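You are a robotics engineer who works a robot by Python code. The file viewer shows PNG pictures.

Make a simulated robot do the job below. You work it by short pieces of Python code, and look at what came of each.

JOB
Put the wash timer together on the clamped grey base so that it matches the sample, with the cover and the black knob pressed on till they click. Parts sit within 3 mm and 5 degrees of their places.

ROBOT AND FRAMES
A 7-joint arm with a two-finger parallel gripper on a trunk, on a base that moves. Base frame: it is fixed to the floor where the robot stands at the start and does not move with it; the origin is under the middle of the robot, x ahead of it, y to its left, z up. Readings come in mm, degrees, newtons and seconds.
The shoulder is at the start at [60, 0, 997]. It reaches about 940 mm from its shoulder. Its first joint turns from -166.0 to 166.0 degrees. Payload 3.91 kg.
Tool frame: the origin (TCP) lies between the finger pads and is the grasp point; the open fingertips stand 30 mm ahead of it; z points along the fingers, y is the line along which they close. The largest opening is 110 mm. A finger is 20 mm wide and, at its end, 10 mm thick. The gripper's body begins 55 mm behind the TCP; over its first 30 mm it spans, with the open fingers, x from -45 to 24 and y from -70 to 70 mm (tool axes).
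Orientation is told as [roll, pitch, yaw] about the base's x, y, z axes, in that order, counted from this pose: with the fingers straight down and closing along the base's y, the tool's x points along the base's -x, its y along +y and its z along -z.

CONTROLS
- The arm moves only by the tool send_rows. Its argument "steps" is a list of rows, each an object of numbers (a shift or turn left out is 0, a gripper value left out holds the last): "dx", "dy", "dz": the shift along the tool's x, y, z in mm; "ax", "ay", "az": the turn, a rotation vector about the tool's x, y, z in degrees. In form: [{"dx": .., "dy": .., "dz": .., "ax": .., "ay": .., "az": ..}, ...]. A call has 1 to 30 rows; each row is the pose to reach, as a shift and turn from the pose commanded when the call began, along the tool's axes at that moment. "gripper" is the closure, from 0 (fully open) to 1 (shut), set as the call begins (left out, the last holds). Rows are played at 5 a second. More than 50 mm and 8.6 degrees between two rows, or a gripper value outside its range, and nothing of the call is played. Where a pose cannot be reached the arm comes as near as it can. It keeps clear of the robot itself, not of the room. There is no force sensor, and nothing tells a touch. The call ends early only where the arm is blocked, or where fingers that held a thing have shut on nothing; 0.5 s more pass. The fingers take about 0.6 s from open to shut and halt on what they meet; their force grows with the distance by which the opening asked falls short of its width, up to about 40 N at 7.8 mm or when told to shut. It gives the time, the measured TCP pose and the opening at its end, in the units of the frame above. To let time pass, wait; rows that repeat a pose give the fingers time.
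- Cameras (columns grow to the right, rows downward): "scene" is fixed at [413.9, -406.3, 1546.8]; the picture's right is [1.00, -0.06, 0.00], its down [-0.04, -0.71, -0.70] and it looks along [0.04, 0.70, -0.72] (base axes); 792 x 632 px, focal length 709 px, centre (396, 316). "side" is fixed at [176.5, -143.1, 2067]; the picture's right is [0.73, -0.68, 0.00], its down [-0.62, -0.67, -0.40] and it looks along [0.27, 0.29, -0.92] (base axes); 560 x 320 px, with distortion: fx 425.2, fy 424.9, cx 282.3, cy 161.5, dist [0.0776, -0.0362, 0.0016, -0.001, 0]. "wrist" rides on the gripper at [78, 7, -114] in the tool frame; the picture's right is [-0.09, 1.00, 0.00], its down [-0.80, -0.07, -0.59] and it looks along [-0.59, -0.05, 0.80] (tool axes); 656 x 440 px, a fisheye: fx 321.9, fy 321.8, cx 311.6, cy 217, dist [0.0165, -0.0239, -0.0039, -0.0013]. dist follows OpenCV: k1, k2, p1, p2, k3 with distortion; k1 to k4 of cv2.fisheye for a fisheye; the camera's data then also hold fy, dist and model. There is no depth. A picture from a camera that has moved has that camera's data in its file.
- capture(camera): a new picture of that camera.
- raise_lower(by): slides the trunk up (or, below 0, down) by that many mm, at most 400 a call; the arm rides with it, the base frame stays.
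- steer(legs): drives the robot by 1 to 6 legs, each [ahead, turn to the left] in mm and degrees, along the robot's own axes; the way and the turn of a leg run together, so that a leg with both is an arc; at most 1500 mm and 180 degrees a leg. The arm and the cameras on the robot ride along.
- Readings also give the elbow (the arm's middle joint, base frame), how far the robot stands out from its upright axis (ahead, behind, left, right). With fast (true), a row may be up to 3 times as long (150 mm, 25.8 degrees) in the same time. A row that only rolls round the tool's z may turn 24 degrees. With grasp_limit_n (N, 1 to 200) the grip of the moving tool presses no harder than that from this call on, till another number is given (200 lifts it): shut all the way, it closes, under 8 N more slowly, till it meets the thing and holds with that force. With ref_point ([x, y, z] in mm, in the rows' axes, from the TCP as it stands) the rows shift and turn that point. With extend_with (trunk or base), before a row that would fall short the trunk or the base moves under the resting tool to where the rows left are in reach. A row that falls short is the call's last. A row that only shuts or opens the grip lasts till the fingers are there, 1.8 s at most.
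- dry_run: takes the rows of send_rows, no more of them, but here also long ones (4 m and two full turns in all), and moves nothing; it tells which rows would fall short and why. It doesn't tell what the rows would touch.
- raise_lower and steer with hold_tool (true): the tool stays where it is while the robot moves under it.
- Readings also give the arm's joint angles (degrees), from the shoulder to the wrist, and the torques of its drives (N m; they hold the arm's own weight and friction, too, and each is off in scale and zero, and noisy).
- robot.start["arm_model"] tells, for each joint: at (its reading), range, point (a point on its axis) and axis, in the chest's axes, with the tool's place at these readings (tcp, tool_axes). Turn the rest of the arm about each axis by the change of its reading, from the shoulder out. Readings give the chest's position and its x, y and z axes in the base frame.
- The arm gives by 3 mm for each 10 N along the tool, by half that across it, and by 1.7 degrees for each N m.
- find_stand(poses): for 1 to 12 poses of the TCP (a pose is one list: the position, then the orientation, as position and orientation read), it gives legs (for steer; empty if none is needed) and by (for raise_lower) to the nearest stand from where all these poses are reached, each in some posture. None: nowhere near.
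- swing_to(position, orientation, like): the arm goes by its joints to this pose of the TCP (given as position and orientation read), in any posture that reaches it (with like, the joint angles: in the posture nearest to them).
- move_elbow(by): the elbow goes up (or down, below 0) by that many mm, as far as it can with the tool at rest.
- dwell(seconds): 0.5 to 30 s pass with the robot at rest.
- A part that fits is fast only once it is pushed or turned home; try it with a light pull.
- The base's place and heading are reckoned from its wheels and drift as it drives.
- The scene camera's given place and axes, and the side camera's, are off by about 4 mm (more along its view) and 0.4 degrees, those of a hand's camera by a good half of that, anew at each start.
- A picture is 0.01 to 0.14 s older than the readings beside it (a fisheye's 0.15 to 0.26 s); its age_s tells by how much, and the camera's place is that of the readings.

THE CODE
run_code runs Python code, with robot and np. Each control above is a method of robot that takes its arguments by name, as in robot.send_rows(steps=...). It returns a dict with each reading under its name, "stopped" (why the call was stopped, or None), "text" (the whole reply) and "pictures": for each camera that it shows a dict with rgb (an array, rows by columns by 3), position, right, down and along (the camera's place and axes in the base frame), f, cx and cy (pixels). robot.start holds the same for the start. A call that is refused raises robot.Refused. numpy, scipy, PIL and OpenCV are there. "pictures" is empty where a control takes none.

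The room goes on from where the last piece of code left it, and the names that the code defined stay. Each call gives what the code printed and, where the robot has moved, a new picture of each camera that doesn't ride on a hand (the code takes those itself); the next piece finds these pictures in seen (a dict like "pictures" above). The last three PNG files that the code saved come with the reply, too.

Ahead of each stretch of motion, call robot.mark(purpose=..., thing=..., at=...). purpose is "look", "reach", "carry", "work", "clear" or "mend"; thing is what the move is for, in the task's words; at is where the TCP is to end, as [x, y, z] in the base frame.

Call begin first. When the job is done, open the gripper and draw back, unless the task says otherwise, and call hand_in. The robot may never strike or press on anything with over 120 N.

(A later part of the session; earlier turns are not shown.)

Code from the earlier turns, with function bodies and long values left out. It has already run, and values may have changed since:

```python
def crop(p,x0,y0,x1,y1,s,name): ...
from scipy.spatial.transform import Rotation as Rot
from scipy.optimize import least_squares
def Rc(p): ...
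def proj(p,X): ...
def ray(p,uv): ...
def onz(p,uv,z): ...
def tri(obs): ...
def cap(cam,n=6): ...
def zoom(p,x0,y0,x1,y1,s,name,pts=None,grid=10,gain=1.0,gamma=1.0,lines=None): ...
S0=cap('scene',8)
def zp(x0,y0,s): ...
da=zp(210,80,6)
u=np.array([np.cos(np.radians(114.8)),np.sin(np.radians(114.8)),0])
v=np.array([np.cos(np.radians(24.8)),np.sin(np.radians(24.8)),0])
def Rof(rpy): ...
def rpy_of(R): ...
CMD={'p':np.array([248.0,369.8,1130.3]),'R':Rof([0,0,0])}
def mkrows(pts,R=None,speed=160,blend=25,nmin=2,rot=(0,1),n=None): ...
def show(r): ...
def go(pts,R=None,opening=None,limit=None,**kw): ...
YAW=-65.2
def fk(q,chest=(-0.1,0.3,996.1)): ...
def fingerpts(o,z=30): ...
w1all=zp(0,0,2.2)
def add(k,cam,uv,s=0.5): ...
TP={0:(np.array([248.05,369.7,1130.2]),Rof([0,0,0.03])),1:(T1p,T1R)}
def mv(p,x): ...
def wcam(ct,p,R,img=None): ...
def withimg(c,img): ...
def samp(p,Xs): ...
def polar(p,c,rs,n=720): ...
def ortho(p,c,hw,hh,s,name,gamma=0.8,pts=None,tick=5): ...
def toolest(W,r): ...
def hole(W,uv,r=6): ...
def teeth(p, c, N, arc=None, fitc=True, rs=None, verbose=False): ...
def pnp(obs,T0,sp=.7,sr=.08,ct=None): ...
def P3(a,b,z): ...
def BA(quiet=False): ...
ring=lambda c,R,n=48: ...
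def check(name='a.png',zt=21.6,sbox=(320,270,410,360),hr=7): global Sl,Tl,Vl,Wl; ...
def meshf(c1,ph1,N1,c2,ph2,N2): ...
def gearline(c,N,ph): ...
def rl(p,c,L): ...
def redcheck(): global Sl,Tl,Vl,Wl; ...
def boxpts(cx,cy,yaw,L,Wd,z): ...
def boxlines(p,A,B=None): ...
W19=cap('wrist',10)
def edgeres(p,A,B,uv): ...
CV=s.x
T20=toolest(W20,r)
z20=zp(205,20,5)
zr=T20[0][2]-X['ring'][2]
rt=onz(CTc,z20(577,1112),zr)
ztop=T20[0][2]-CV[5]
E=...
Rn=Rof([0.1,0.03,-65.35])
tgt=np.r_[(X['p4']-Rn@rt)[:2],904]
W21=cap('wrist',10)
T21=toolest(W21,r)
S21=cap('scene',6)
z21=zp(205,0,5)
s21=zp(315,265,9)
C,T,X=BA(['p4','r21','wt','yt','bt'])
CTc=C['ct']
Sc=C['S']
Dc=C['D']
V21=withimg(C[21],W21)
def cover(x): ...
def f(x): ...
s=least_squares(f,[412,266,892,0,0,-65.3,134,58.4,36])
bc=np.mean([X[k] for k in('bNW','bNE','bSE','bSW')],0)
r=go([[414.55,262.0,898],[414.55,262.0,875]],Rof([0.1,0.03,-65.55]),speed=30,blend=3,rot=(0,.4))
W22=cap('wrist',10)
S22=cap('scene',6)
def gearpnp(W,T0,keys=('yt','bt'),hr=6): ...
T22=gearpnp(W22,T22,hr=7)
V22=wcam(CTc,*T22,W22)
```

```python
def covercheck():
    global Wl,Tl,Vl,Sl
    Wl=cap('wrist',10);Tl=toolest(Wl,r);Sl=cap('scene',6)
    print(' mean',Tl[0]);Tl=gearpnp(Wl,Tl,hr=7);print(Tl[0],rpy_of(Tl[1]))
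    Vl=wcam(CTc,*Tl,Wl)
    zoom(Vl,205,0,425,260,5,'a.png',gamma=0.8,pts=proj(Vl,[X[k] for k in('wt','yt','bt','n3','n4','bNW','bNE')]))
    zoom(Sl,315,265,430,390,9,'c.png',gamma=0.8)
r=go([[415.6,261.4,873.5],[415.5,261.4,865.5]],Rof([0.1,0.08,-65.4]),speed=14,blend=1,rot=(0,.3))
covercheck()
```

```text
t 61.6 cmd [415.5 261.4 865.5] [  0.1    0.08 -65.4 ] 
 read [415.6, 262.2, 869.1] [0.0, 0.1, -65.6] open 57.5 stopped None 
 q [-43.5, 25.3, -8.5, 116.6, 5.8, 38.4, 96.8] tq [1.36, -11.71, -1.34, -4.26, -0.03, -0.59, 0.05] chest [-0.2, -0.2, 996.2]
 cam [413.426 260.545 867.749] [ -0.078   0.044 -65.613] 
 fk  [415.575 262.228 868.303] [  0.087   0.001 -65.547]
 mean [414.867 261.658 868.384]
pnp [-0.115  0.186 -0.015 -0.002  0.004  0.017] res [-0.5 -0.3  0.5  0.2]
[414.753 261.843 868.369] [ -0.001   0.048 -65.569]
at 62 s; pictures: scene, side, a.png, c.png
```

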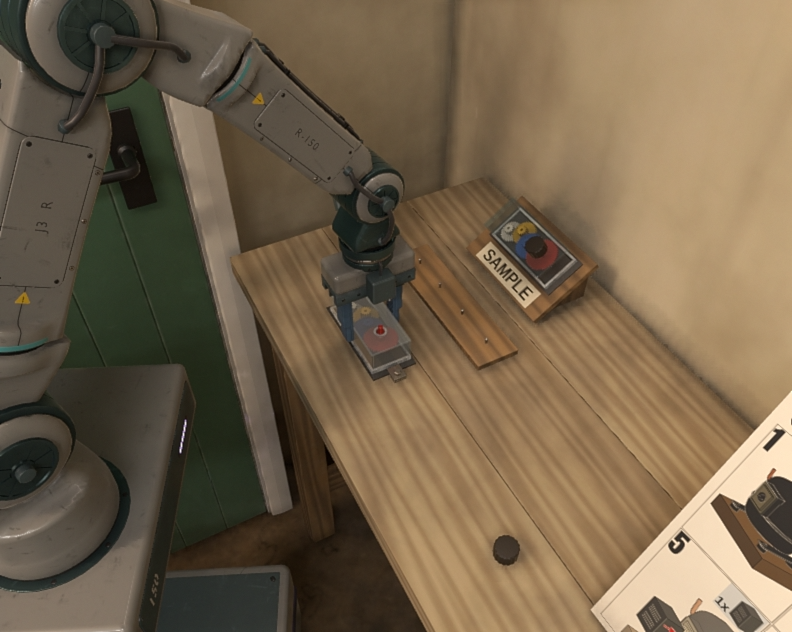

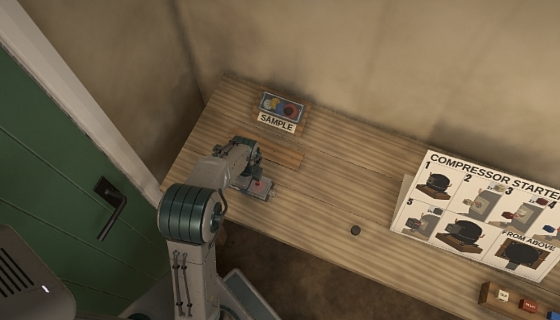

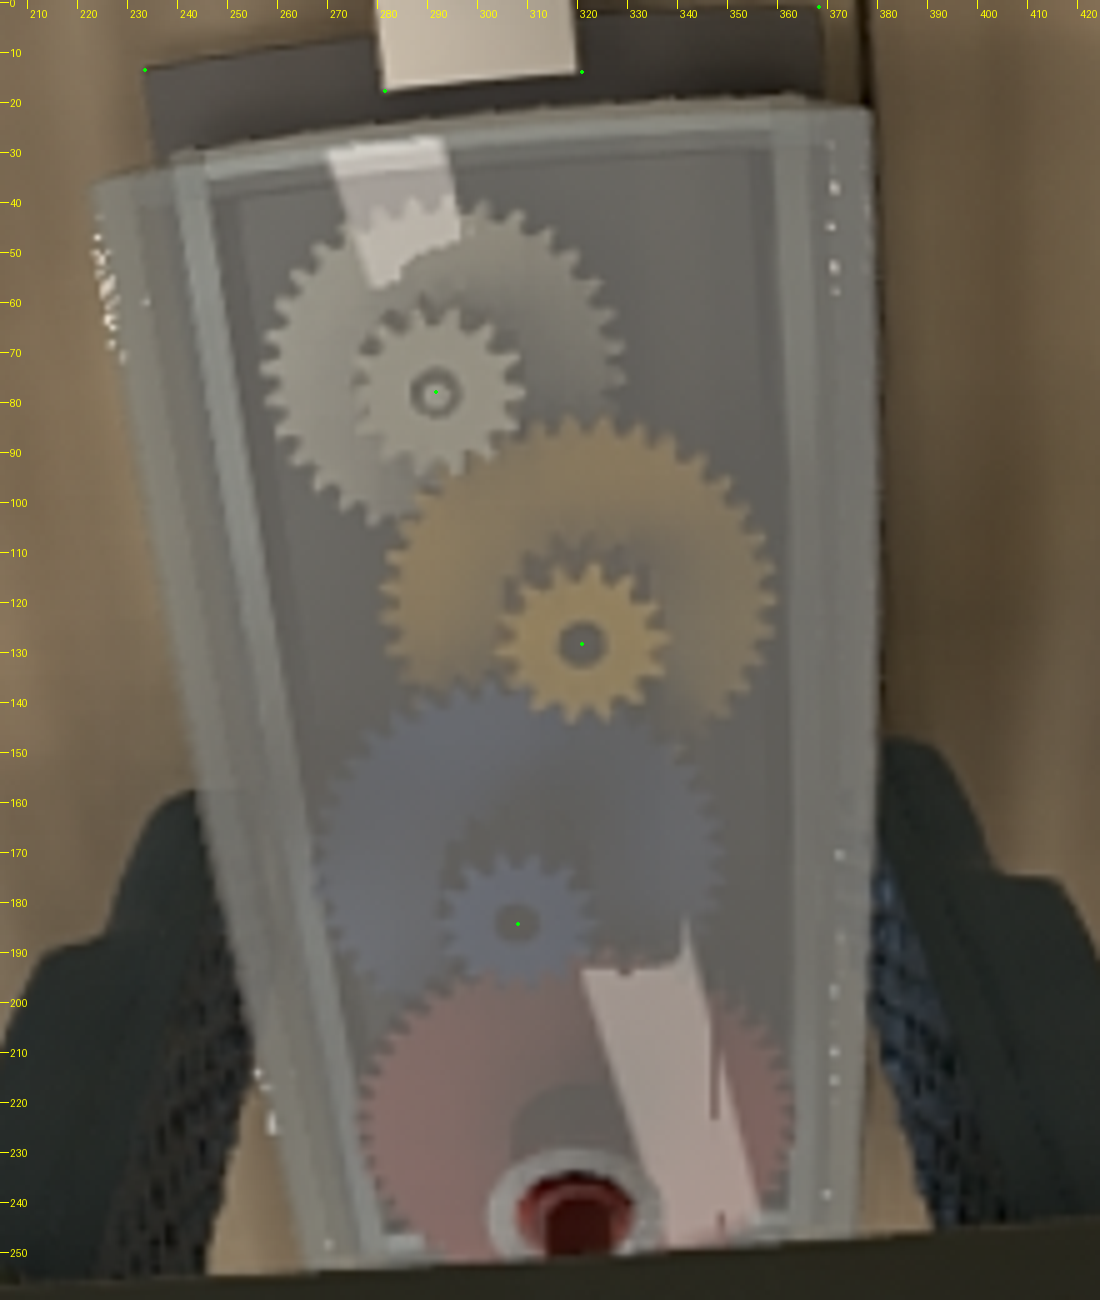

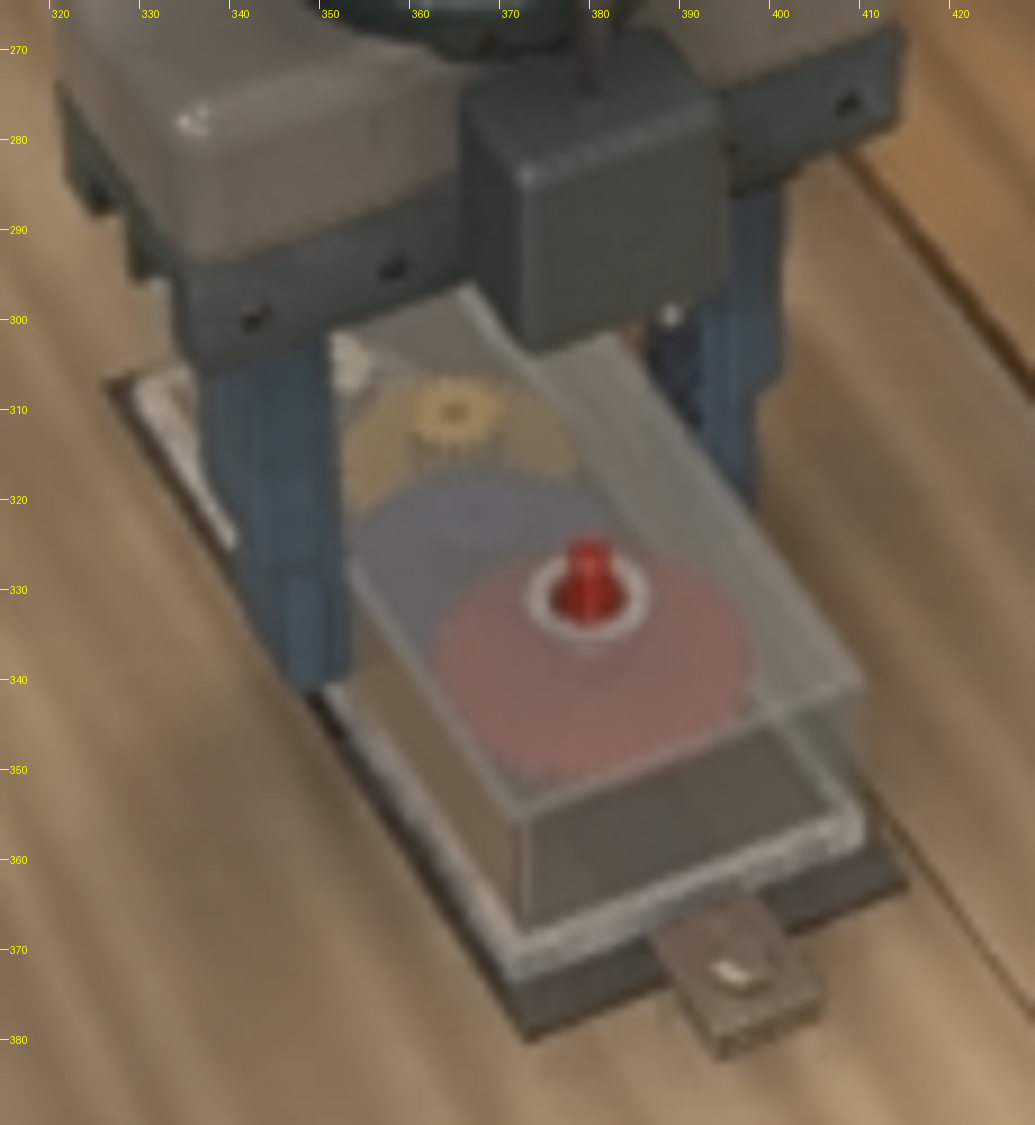

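```python
robot.mark(purpose='work',thing='cover',at=[414.8,261.8,867])
Wpre=Wl
r=go([[415.2,261.5,857]],speed=14)
covercheck()
```

```text
t 62.6 cmd [415.2 261.5 857. ] [  0.1    0.08 -65.4 ] 
 read [415.6, 262.2, 869.1] [0.0, 0.1, -65.6] open 57.5 stopped None 
 q [-43.4, 25.5, -8.5, 116.5, 5.9, 38.4, 96.7] tq [1.23, -3.26, -1.85, -0.06, -0.4, -0.8, 0.12] chest [-2.1, -1.2, 998.0]
 cam [413.436 260.583 867.826] [ -0.064   0.06  -65.616] 
 fk  [414.322 260.976 869.   ] [ -0.011   0.018 -65.619]
 mean [414.453 261.253 868.642]
pnp [ 0.268  0.628 -0.145  0.001  0.001  0.015] res [-0.5 -0.2  0.7  0. ]
[414.72  261.881 868.497] [ -0.025   0.06  -65.597]
at 63 s; pictures: scene, side, a.png, c.png
```

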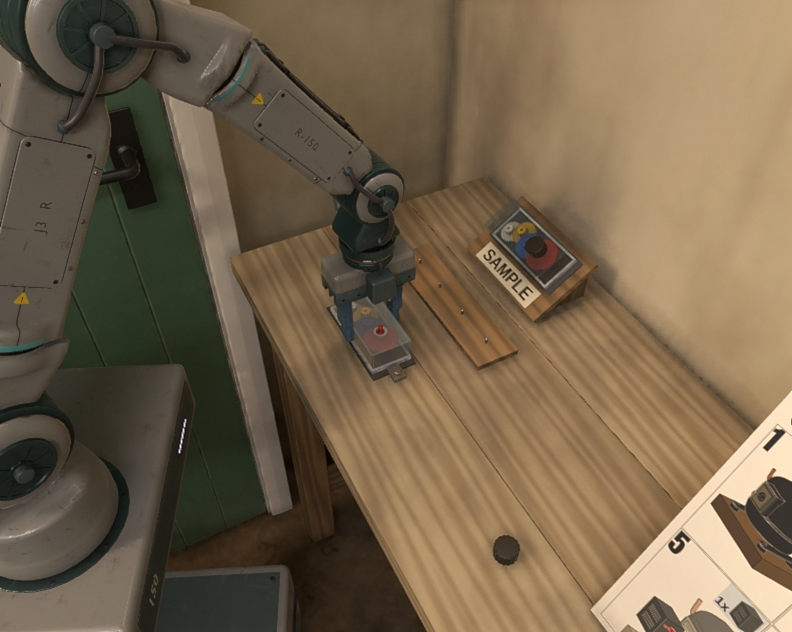

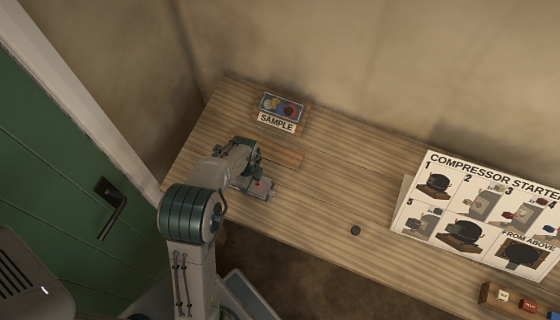

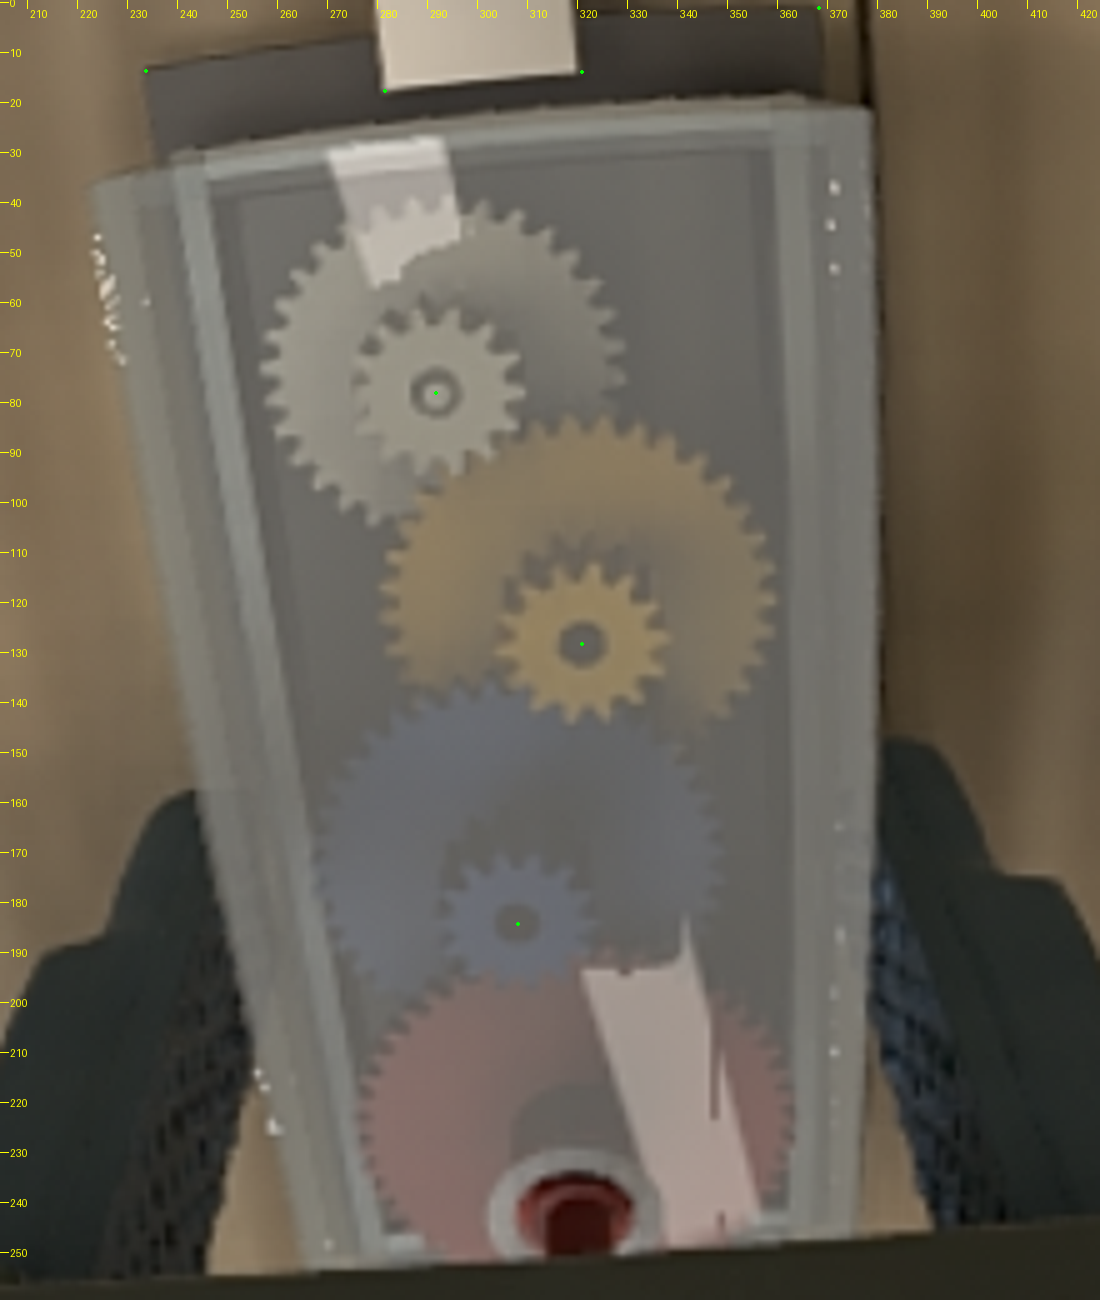

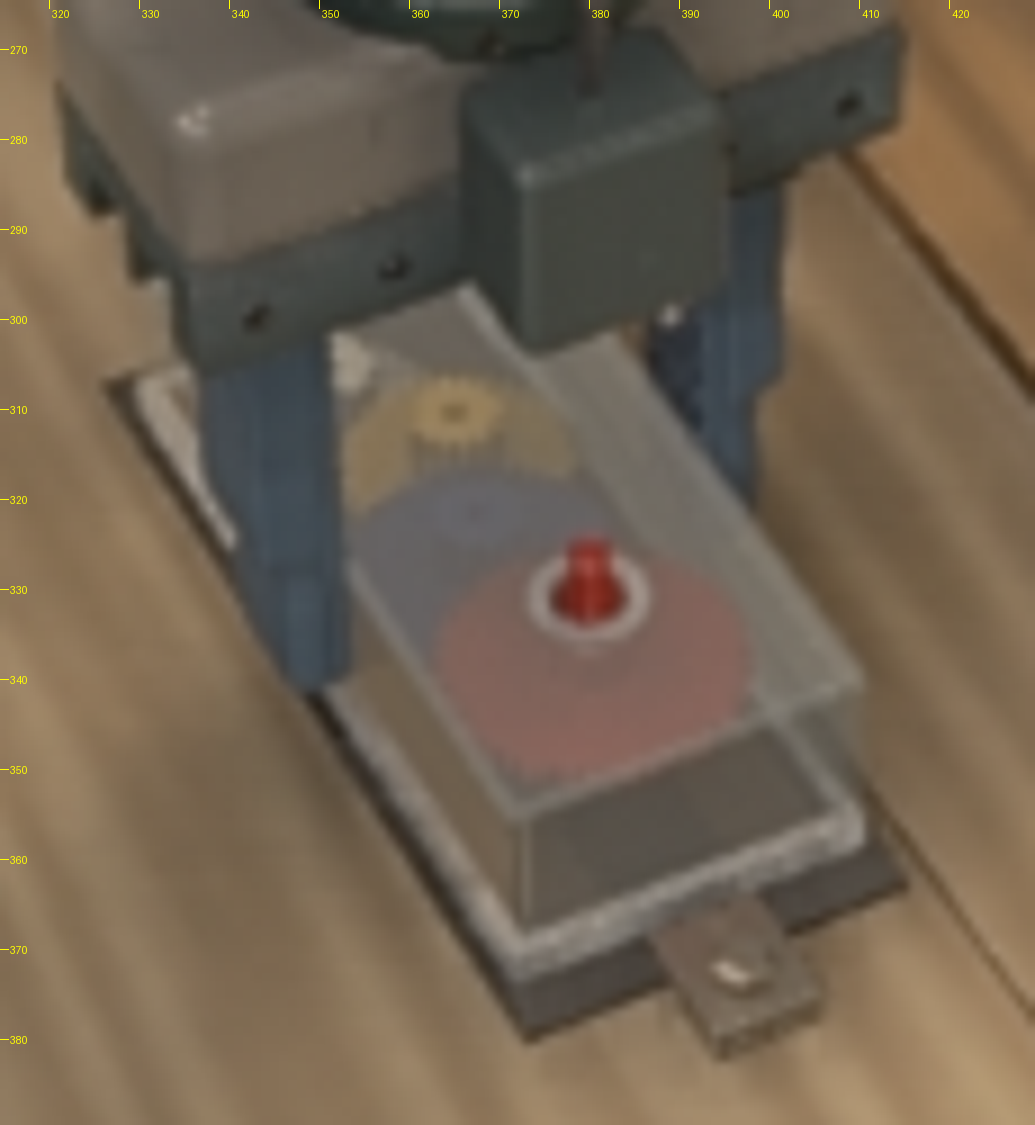

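```python
r=go([[414.9,261.7,871.4]],speed=20)
covercheck()
print(hole(Wl,(308,184),7),hole(Wpre,(308,184),7))
```

```text
t 63.8 cmd [414.9 261.7 871.4] [  0.1    0.08 -65.4 ] 
 read [415.6, 262.2, 869.1] [0.0, 0.1, -65.6] open 57.5 stopped None 
 q [-43.6, 25.1, -8.6, 116.8, 5.8, 38.4, 96.9] tq [0.9, -19.7, -1.33, -7.13, 0.08, 0.29, -0.02] chest [0.4, 0.6, 996.4]
 cam [413.437 260.62  867.768] [ -0.078   0.031 -65.614] 
 fk  [415.262 262.351 869.212] [  0.094  -0.012 -65.651]
 mean [414.766 261.723 868.693]
pnp [-0.058  0.211 -0.122 -0.001  0.003  0.019] res [-0.7 -0.1  0.7  0. ]
[414.708 261.934 868.572] [  0.002   0.04  -65.602]
[307.996 184.221] [308.004 184.219]
at 64 s; pictures: scene, side, a.png, c.png
```

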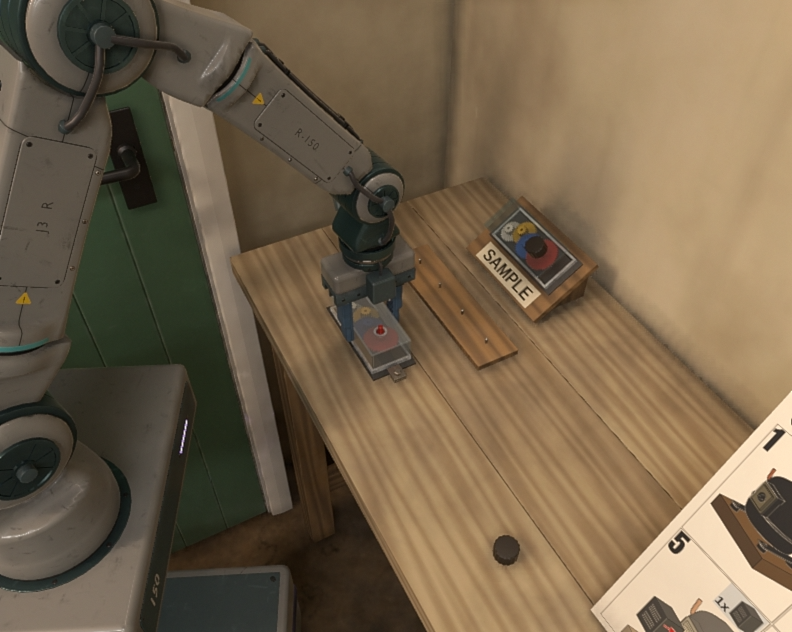

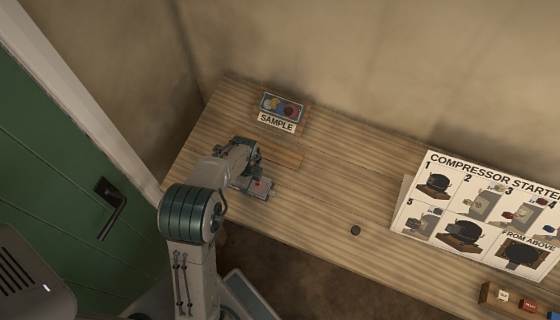

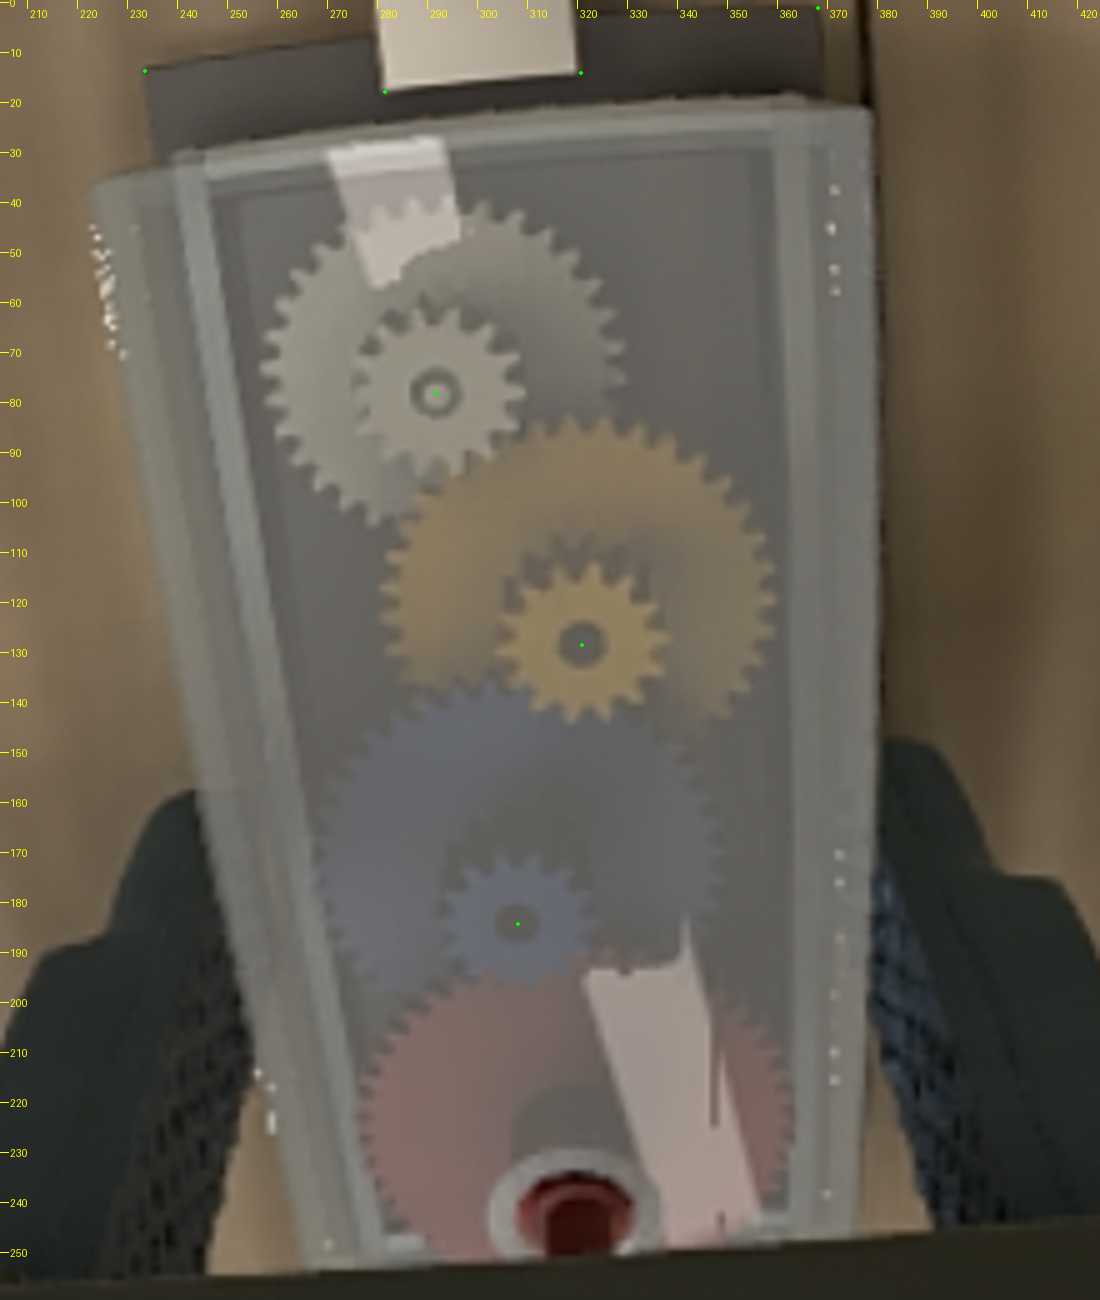

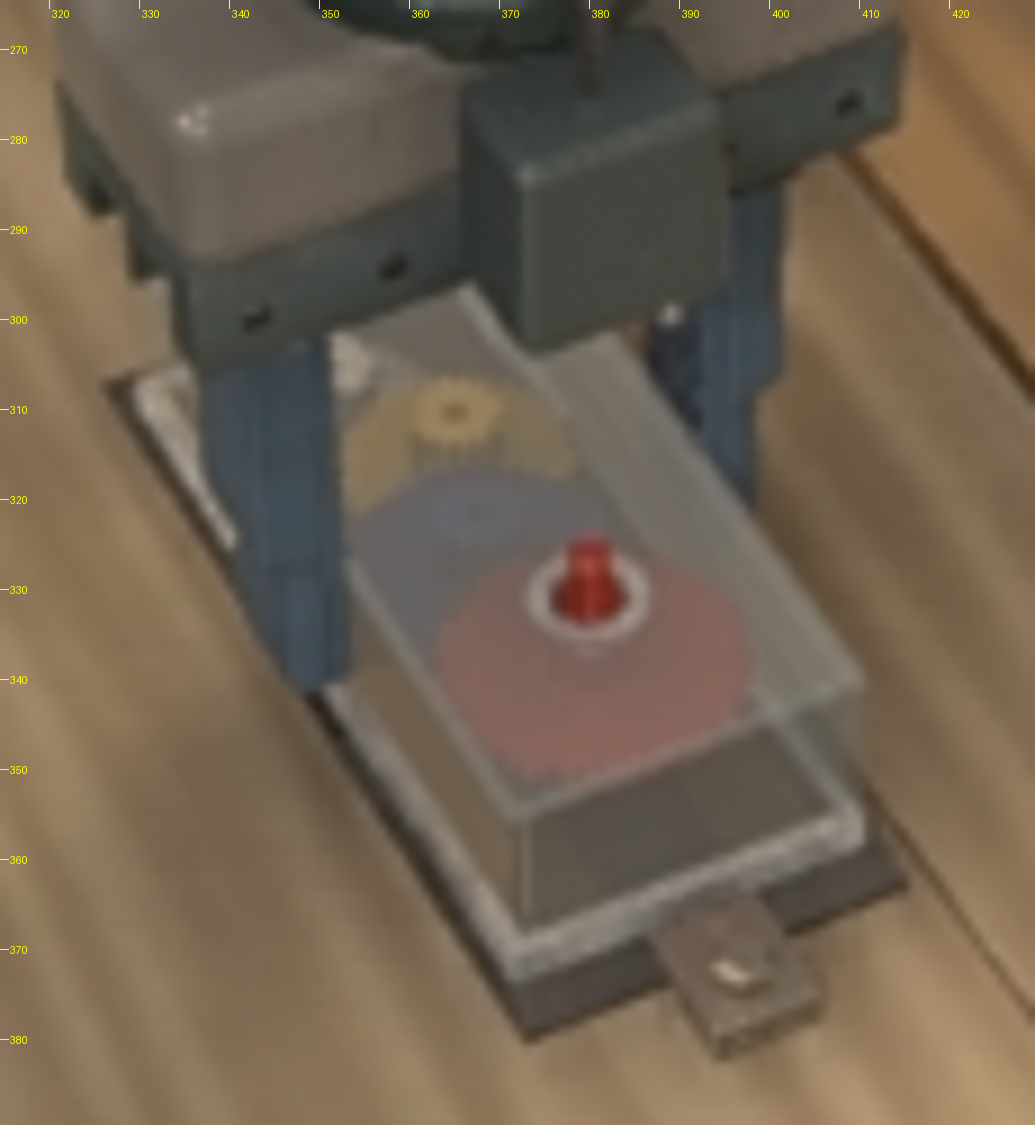

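```python
V19=withimg(C[19],W19)
kt,e=tri([(Sc,zp(485,528,22)(482,425)),(Dc,da(875,899)),(V19,w1all(276,549))]);print(kt,e)
zoom(V19,100,215,160,270,16,'a.png',gamma=0.7,lines=rl(V19,kt,[(12.5,kt[2]),(13.5,818)]))
zoom(S0,485,528,527,570,22,'b.png',gamma=0.6,lines=rl(Sc,kt,[(12.5,kt[2]),(13.5,818)]))
```

```text
[548.889 -61.292 834.006] [array([-0.2, -0.5]), array([0.1, 0.2]), array([ 0.3, -0.1])]
at 64 s; pictures: a.png, b.png
```

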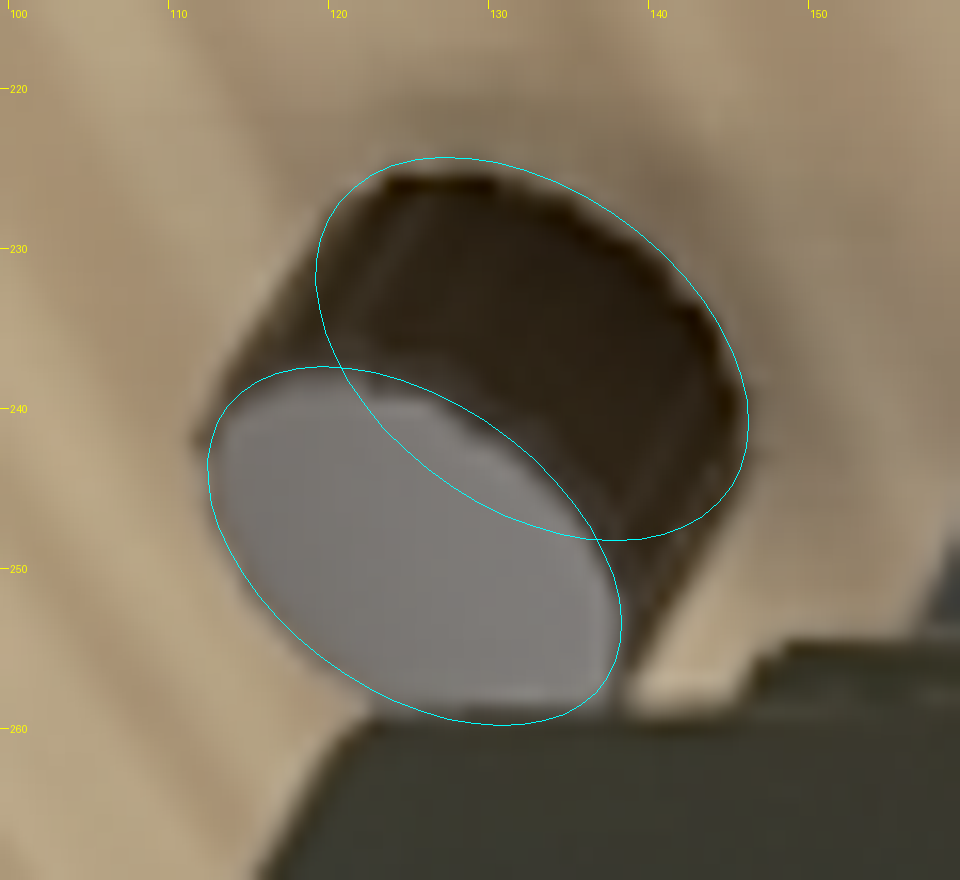

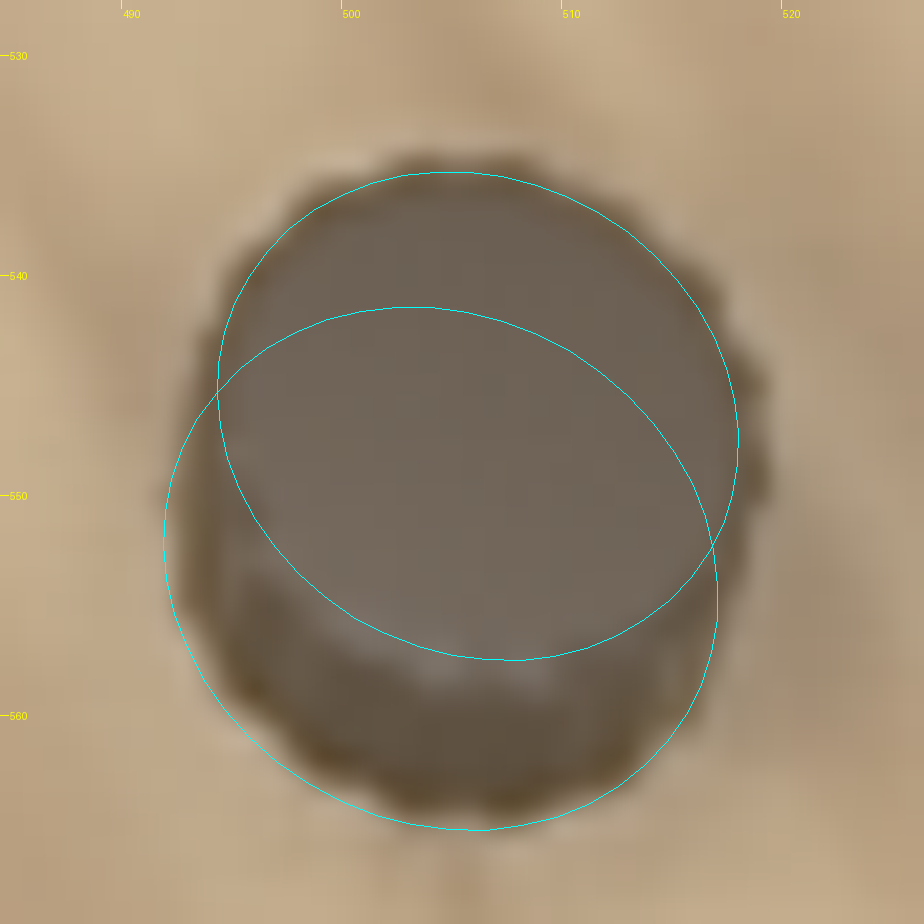

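```python
robot.mark(purpose='clear',thing='cover',at=[414.8,261.8,905])
r=go([[414.8,261.8,869]],opening=72,n=1)
robot.mark(purpose='reach',thing='black knob',at=[548.9,-61.3,852])
r=go([[414.8,261.8,920],[548.9,-61.3,910],[548.9,-61.3,872]],Rof([0.05,0.03,YAW]),blend=26,speed=170)
r=robot.dwell(seconds=0.5); show(r)
W23=cap('wrist',10);T23=toolest(W23,r);S23=cap('scene',6);V23=wcam(CTc,*T23,W23)
zoom(V23,260,110,370,210,9,'a.png',gamma=0.7,lines=rl(V23,kt,[(12,kt[2]),(13,818.5)]))
zoom(S23,315,265,430,390,9,'c.png',gamma=0.8)
```

```text
t 64.5 cmd [414.8 261.8 869. ] [  0.1    0.08 -65.4 ] 
 read [414.2, 263.0, 870.3] [0.0, 0.1, -65.6] open 72.2 stopped None 
 q [-43.7, 25.0, -8.6, 116.8, 5.8, 38.5, 97.0] tq [0.12, -15.79, -0.91, -5.1, 0.05, 0.16, 0.11] chest [0.1, 0.5, 996.9]
t 68.3 cmd [548.9 -61.3 872. ] [  0.05   0.03 -65.2 ] 
 read [549.4, -62.5, 872.6] [0.1, 0.1, -65.2] open 72.2 stopped None 
 q [-4.3, 31.3, -15.0, 105.9, 11.3, 44.3, 48.3] tq [-0.43, -18.87, -1.67, -5.31, 0.04, 0.07, 0.15] chest [-0.0, 0.4, 996.8]
t 68.8 cmd [548.9 -61.3 872. ] [  0.05   0.03 -65.2 ] 
 read [549.4, -62.6, 872.7] [0.1, 0.1, -65.2] open 72.2 stopped None 
 q [-4.4, 31.2, -15.0, 106.0, 11.3, 44.3, 48.4] tq [0.24, -18.56, -1.91, -5.68, 0.02, 0.12, 0.06] chest [0.1, 0.4, 996.8]
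 cam [550.108 -62.752 871.48 ] [ -0.031   0.164 -65.072] 
 fk  [549.555 -61.289 872.937] [  0.031   0.183 -65.063]
at 69 s; pictures: scene, side, a.png, c.png
```

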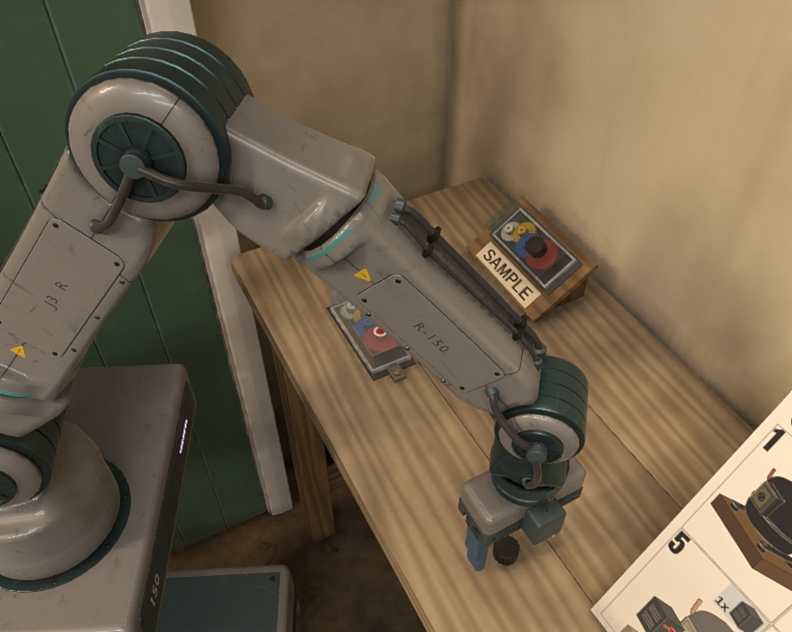

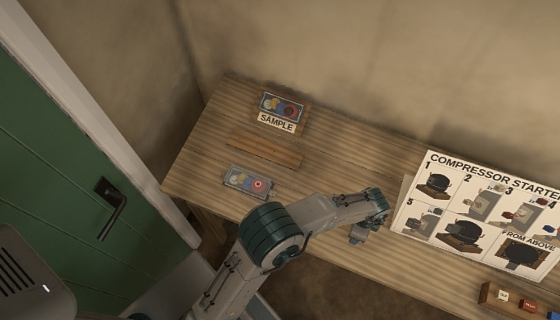

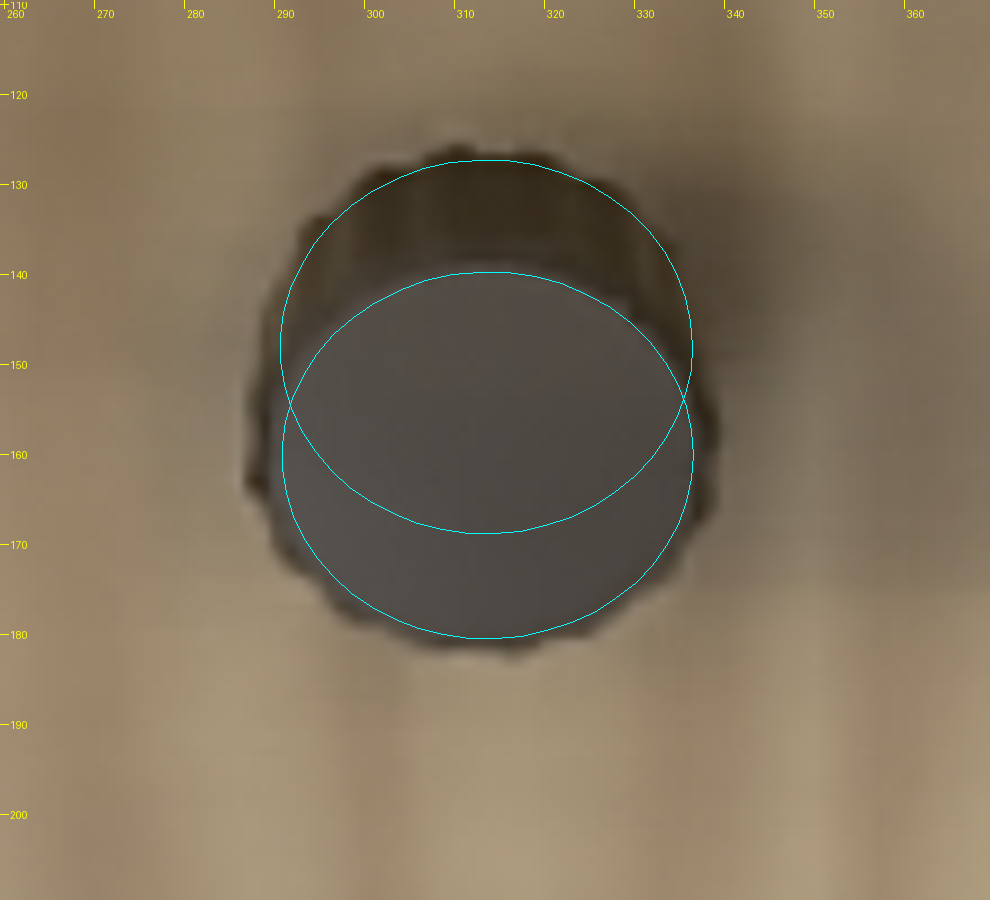

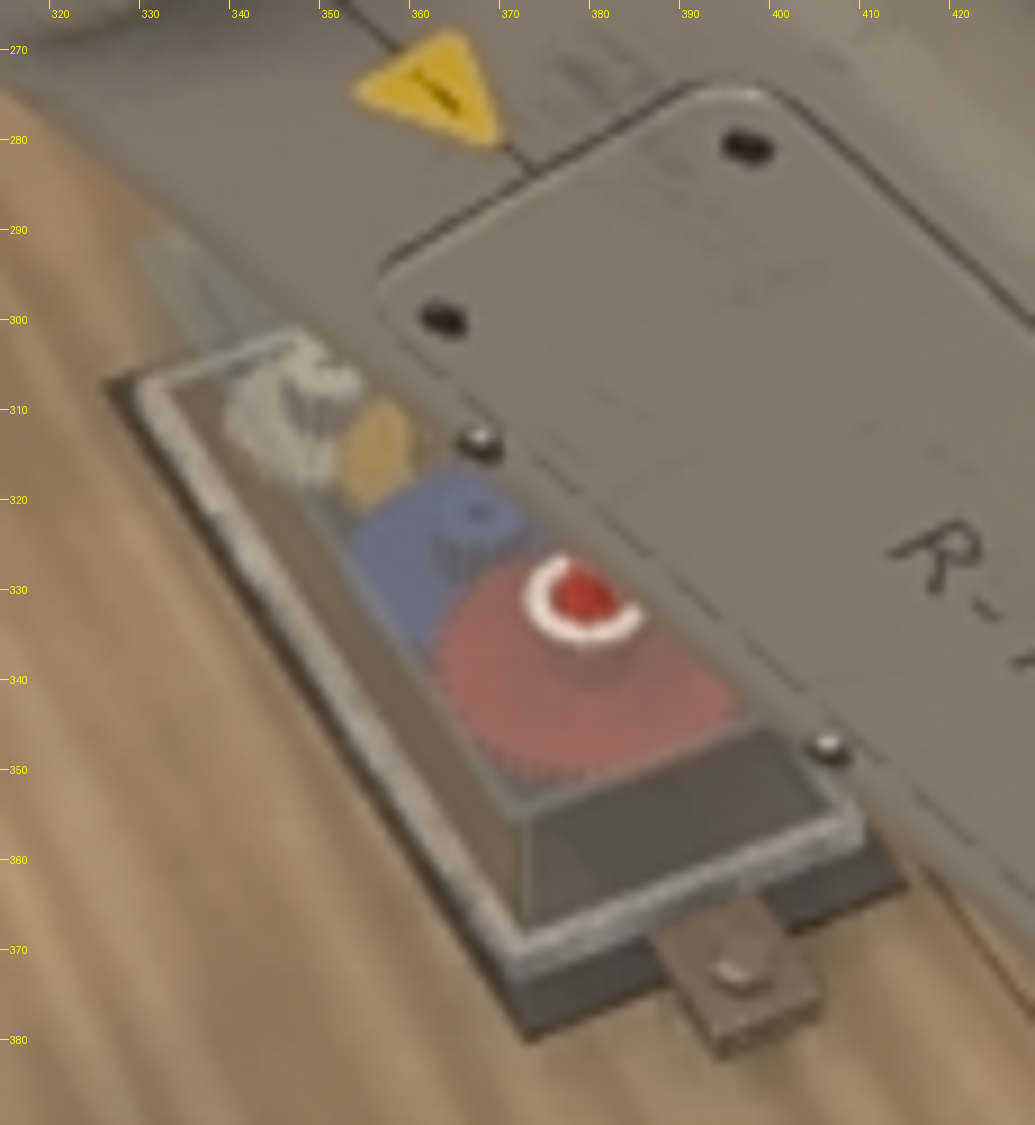

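```python
r=go([[548.3,-61.2,851.7]],opening=40,speed=32)
r=go([CMD['p']],opening=0,limit=40,n=1)
W24=cap('wrist',10);T24=toolest(W24,r);S24=cap('scene',6);V24=wcam(CTc,*T24,W24)
zoom(V24,260,120,370,220,9,'a.png',gamma=0.6,lines=rl(V24,kt,[(12.2,kt[2]),(13.5,818.5)]))
zoom(V24,260,120,370,220,9,'b.png',gamma=0.6)
```

```text
t 70.0 cmd [548.3 -61.2 851.7] [  0.05   0.03 -65.2 ] 
 read [547.0, -62.2, 851.3] [0.1, 0.1, -65.2] open 40.2 stopped None 
 q [-4.0, 32.9, -14.4, 107.2, 12.0, 41.3, 47.7] tq [0.48, -18.6, -1.77, -5.43, 0.12, 0.12, 0.05] chest [-0.0, 0.4, 996.8]
t 70.6 cmd [548.3 -61.2 851.7] [  0.05   0.03 -65.2 ] 
 read [547.1, -62.2, 851.1] [0.1, 0.1, -65.2] open 26.8 stopped None 
 q [-4.0, 32.9, -14.4, 107.2, 12.1, 41.3, 47.7] tq [0.21, -18.52, -1.79, -5.15, 0.11, 0.19, 0.08] chest [0.1, 0.4, 996.8]
 cam [546.893 -62.861 851.783] [  0.066   0.154 -65.227] 
 fk  [547.317 -60.589 852.62 ] [  0.155   0.135 -65.012]
at 71 s; pictures: scene, side, a.png, b.png
```

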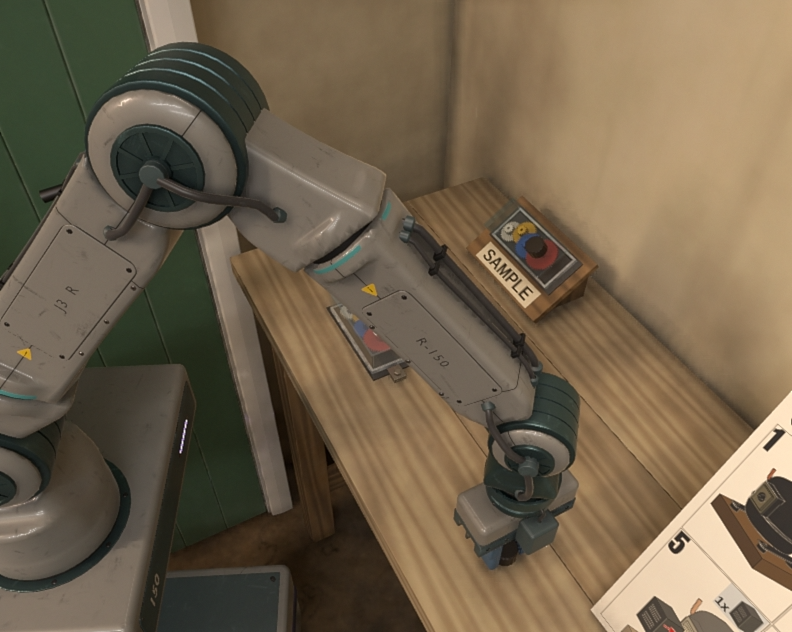

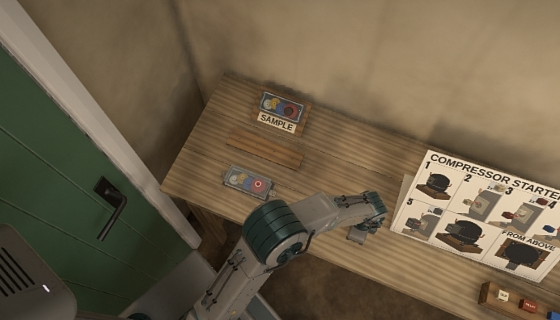

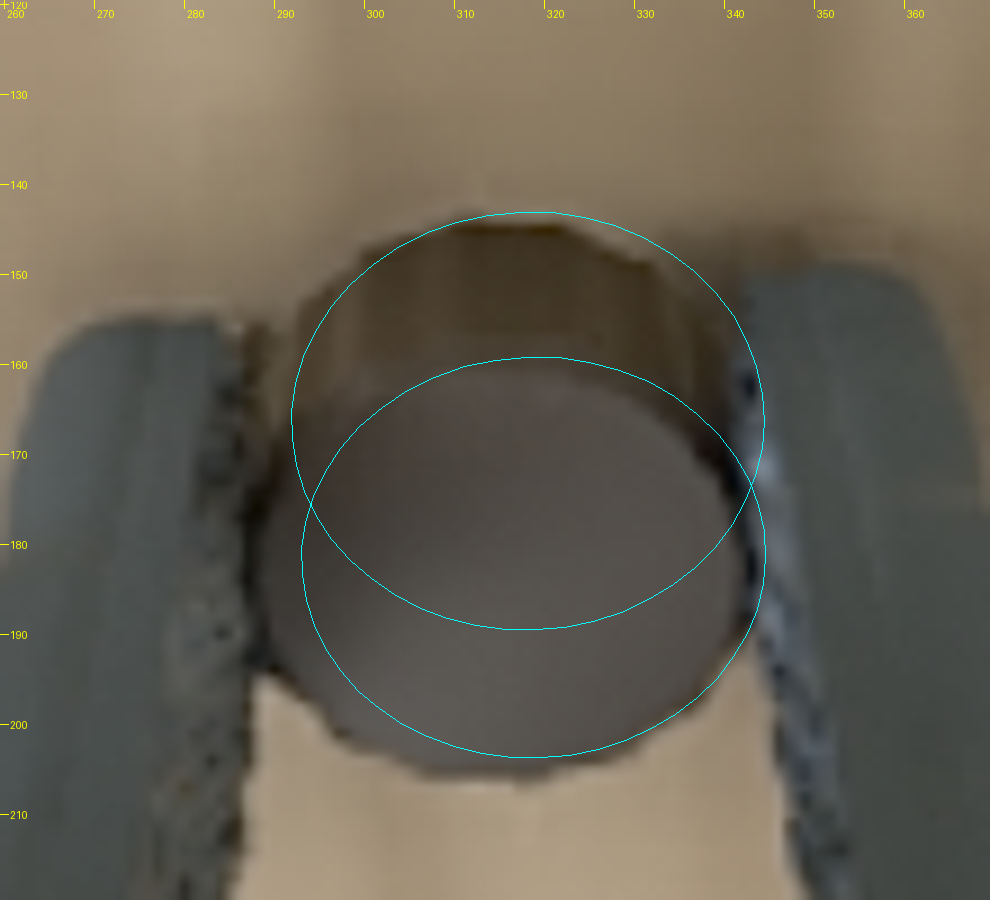

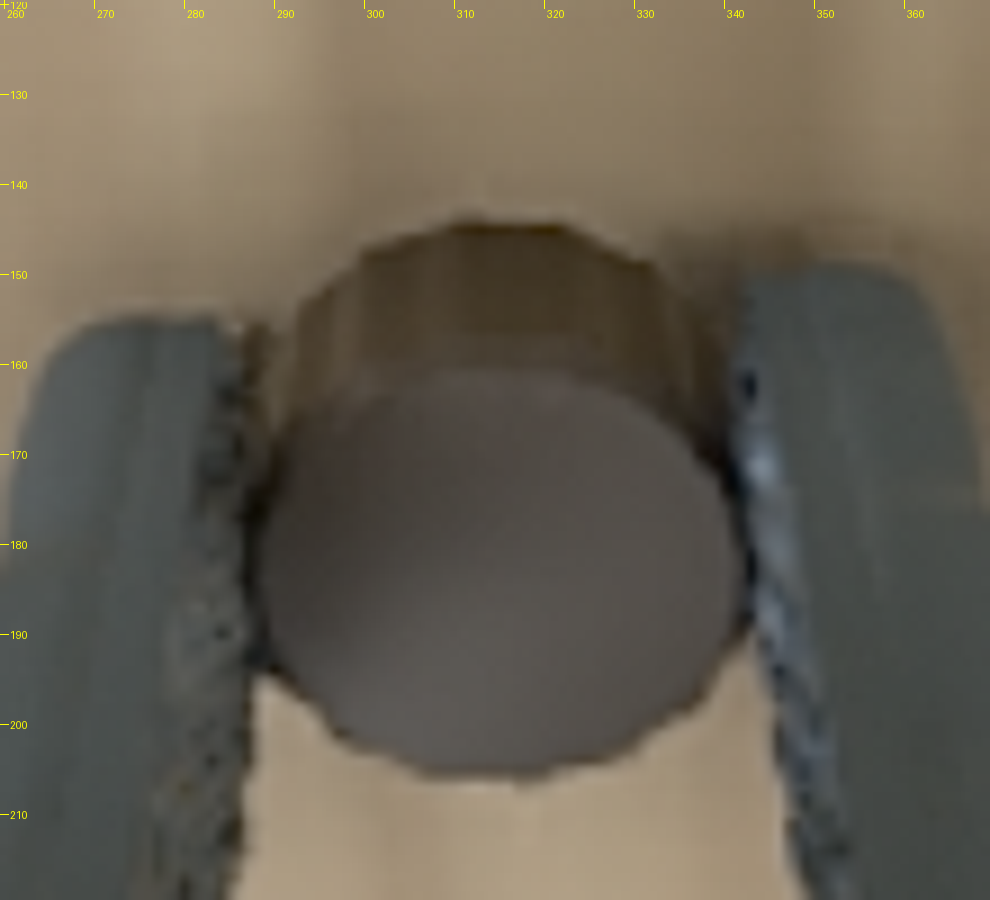

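```python
z24=zp(260,120,9); zk=T24[0][2]-kt[2]; kh=onz(CTc,z24(501,573),zk); print(kh)
SH=np.array([427.5,234.7,869]); Rn=Rof([0.1,0.1,YAW]); tgt=np.r_[(SH-Rn@kh)[:2],908.5];print(tgt)
robot.mark(purpose='carry',thing='black knob',at=[float(tgt[0]),float(tgt[1]),894])
r=go([np.r_[CMD['p'][:2],905],np.r_[tgt[:2],930],tgt],Rn,blend=22,speed=155)
r=robot.dwell(seconds=0.5); show(r)
W25=cap('wrist',10);T25=toolest(W25,r);S25=cap('scene',6);V25=wcam(CTc,*T25,W25)
zoom(V25,215,0,410,255,5,'a.png',gamma=0.7,pts=proj(V25,[X[k] for k in('wt','yt','bt')]))
zoom(V25,260,120,370,220,9,'b.png',gamma=0.6,lines=rl(CTc,kh,[(12.5,zk),(13.6,zk+15.5)]))
zoom(S25,345,285,415,355,14,'c.png',gamma=0.7)
```

```text
[-0.566  0.072 17.828]
[427.182 235.142 908.5  ]
t 74.4 cmd [427.182 235.142 908.5  ] [  0.1   0.1 -65.2] 
 read [427.6, 235.2, 909.3] [0.0, 0.1, -65.1] open 26.8 stopped None 
 q [-40.5, 20.3, -9.5, 116.0, 4.9, 44.0, 93.2] tq [0.57, -15.82, -0.92, -5.62, 0.14, 0.04, 0.06] chest [-0.0, 0.4, 996.8]
t 74.9 cmd [427.182 235.142 908.5  ] [  0.1   0.1 -65.2] 
 read [427.8, 235.1, 909.5] [0.1, 0.1, -65.2] open 26.8 stopped None 
 q [-40.5, 20.3, -9.5, 116.0, 4.9, 44.0, 93.2] tq [0.45, -15.34, -0.98, -5.61, 0.05, 0.15, 0.08] chest [0.1, 0.5, 996.8]
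 cam [427.346 234.    909.397] [ -0.015   0.151 -65.152] 
 fk  [427.759 234.832 909.989] [  0.044   0.133 -65.151]
at 75 s; pictures: scene, side, a.png, b.png, c.png
```

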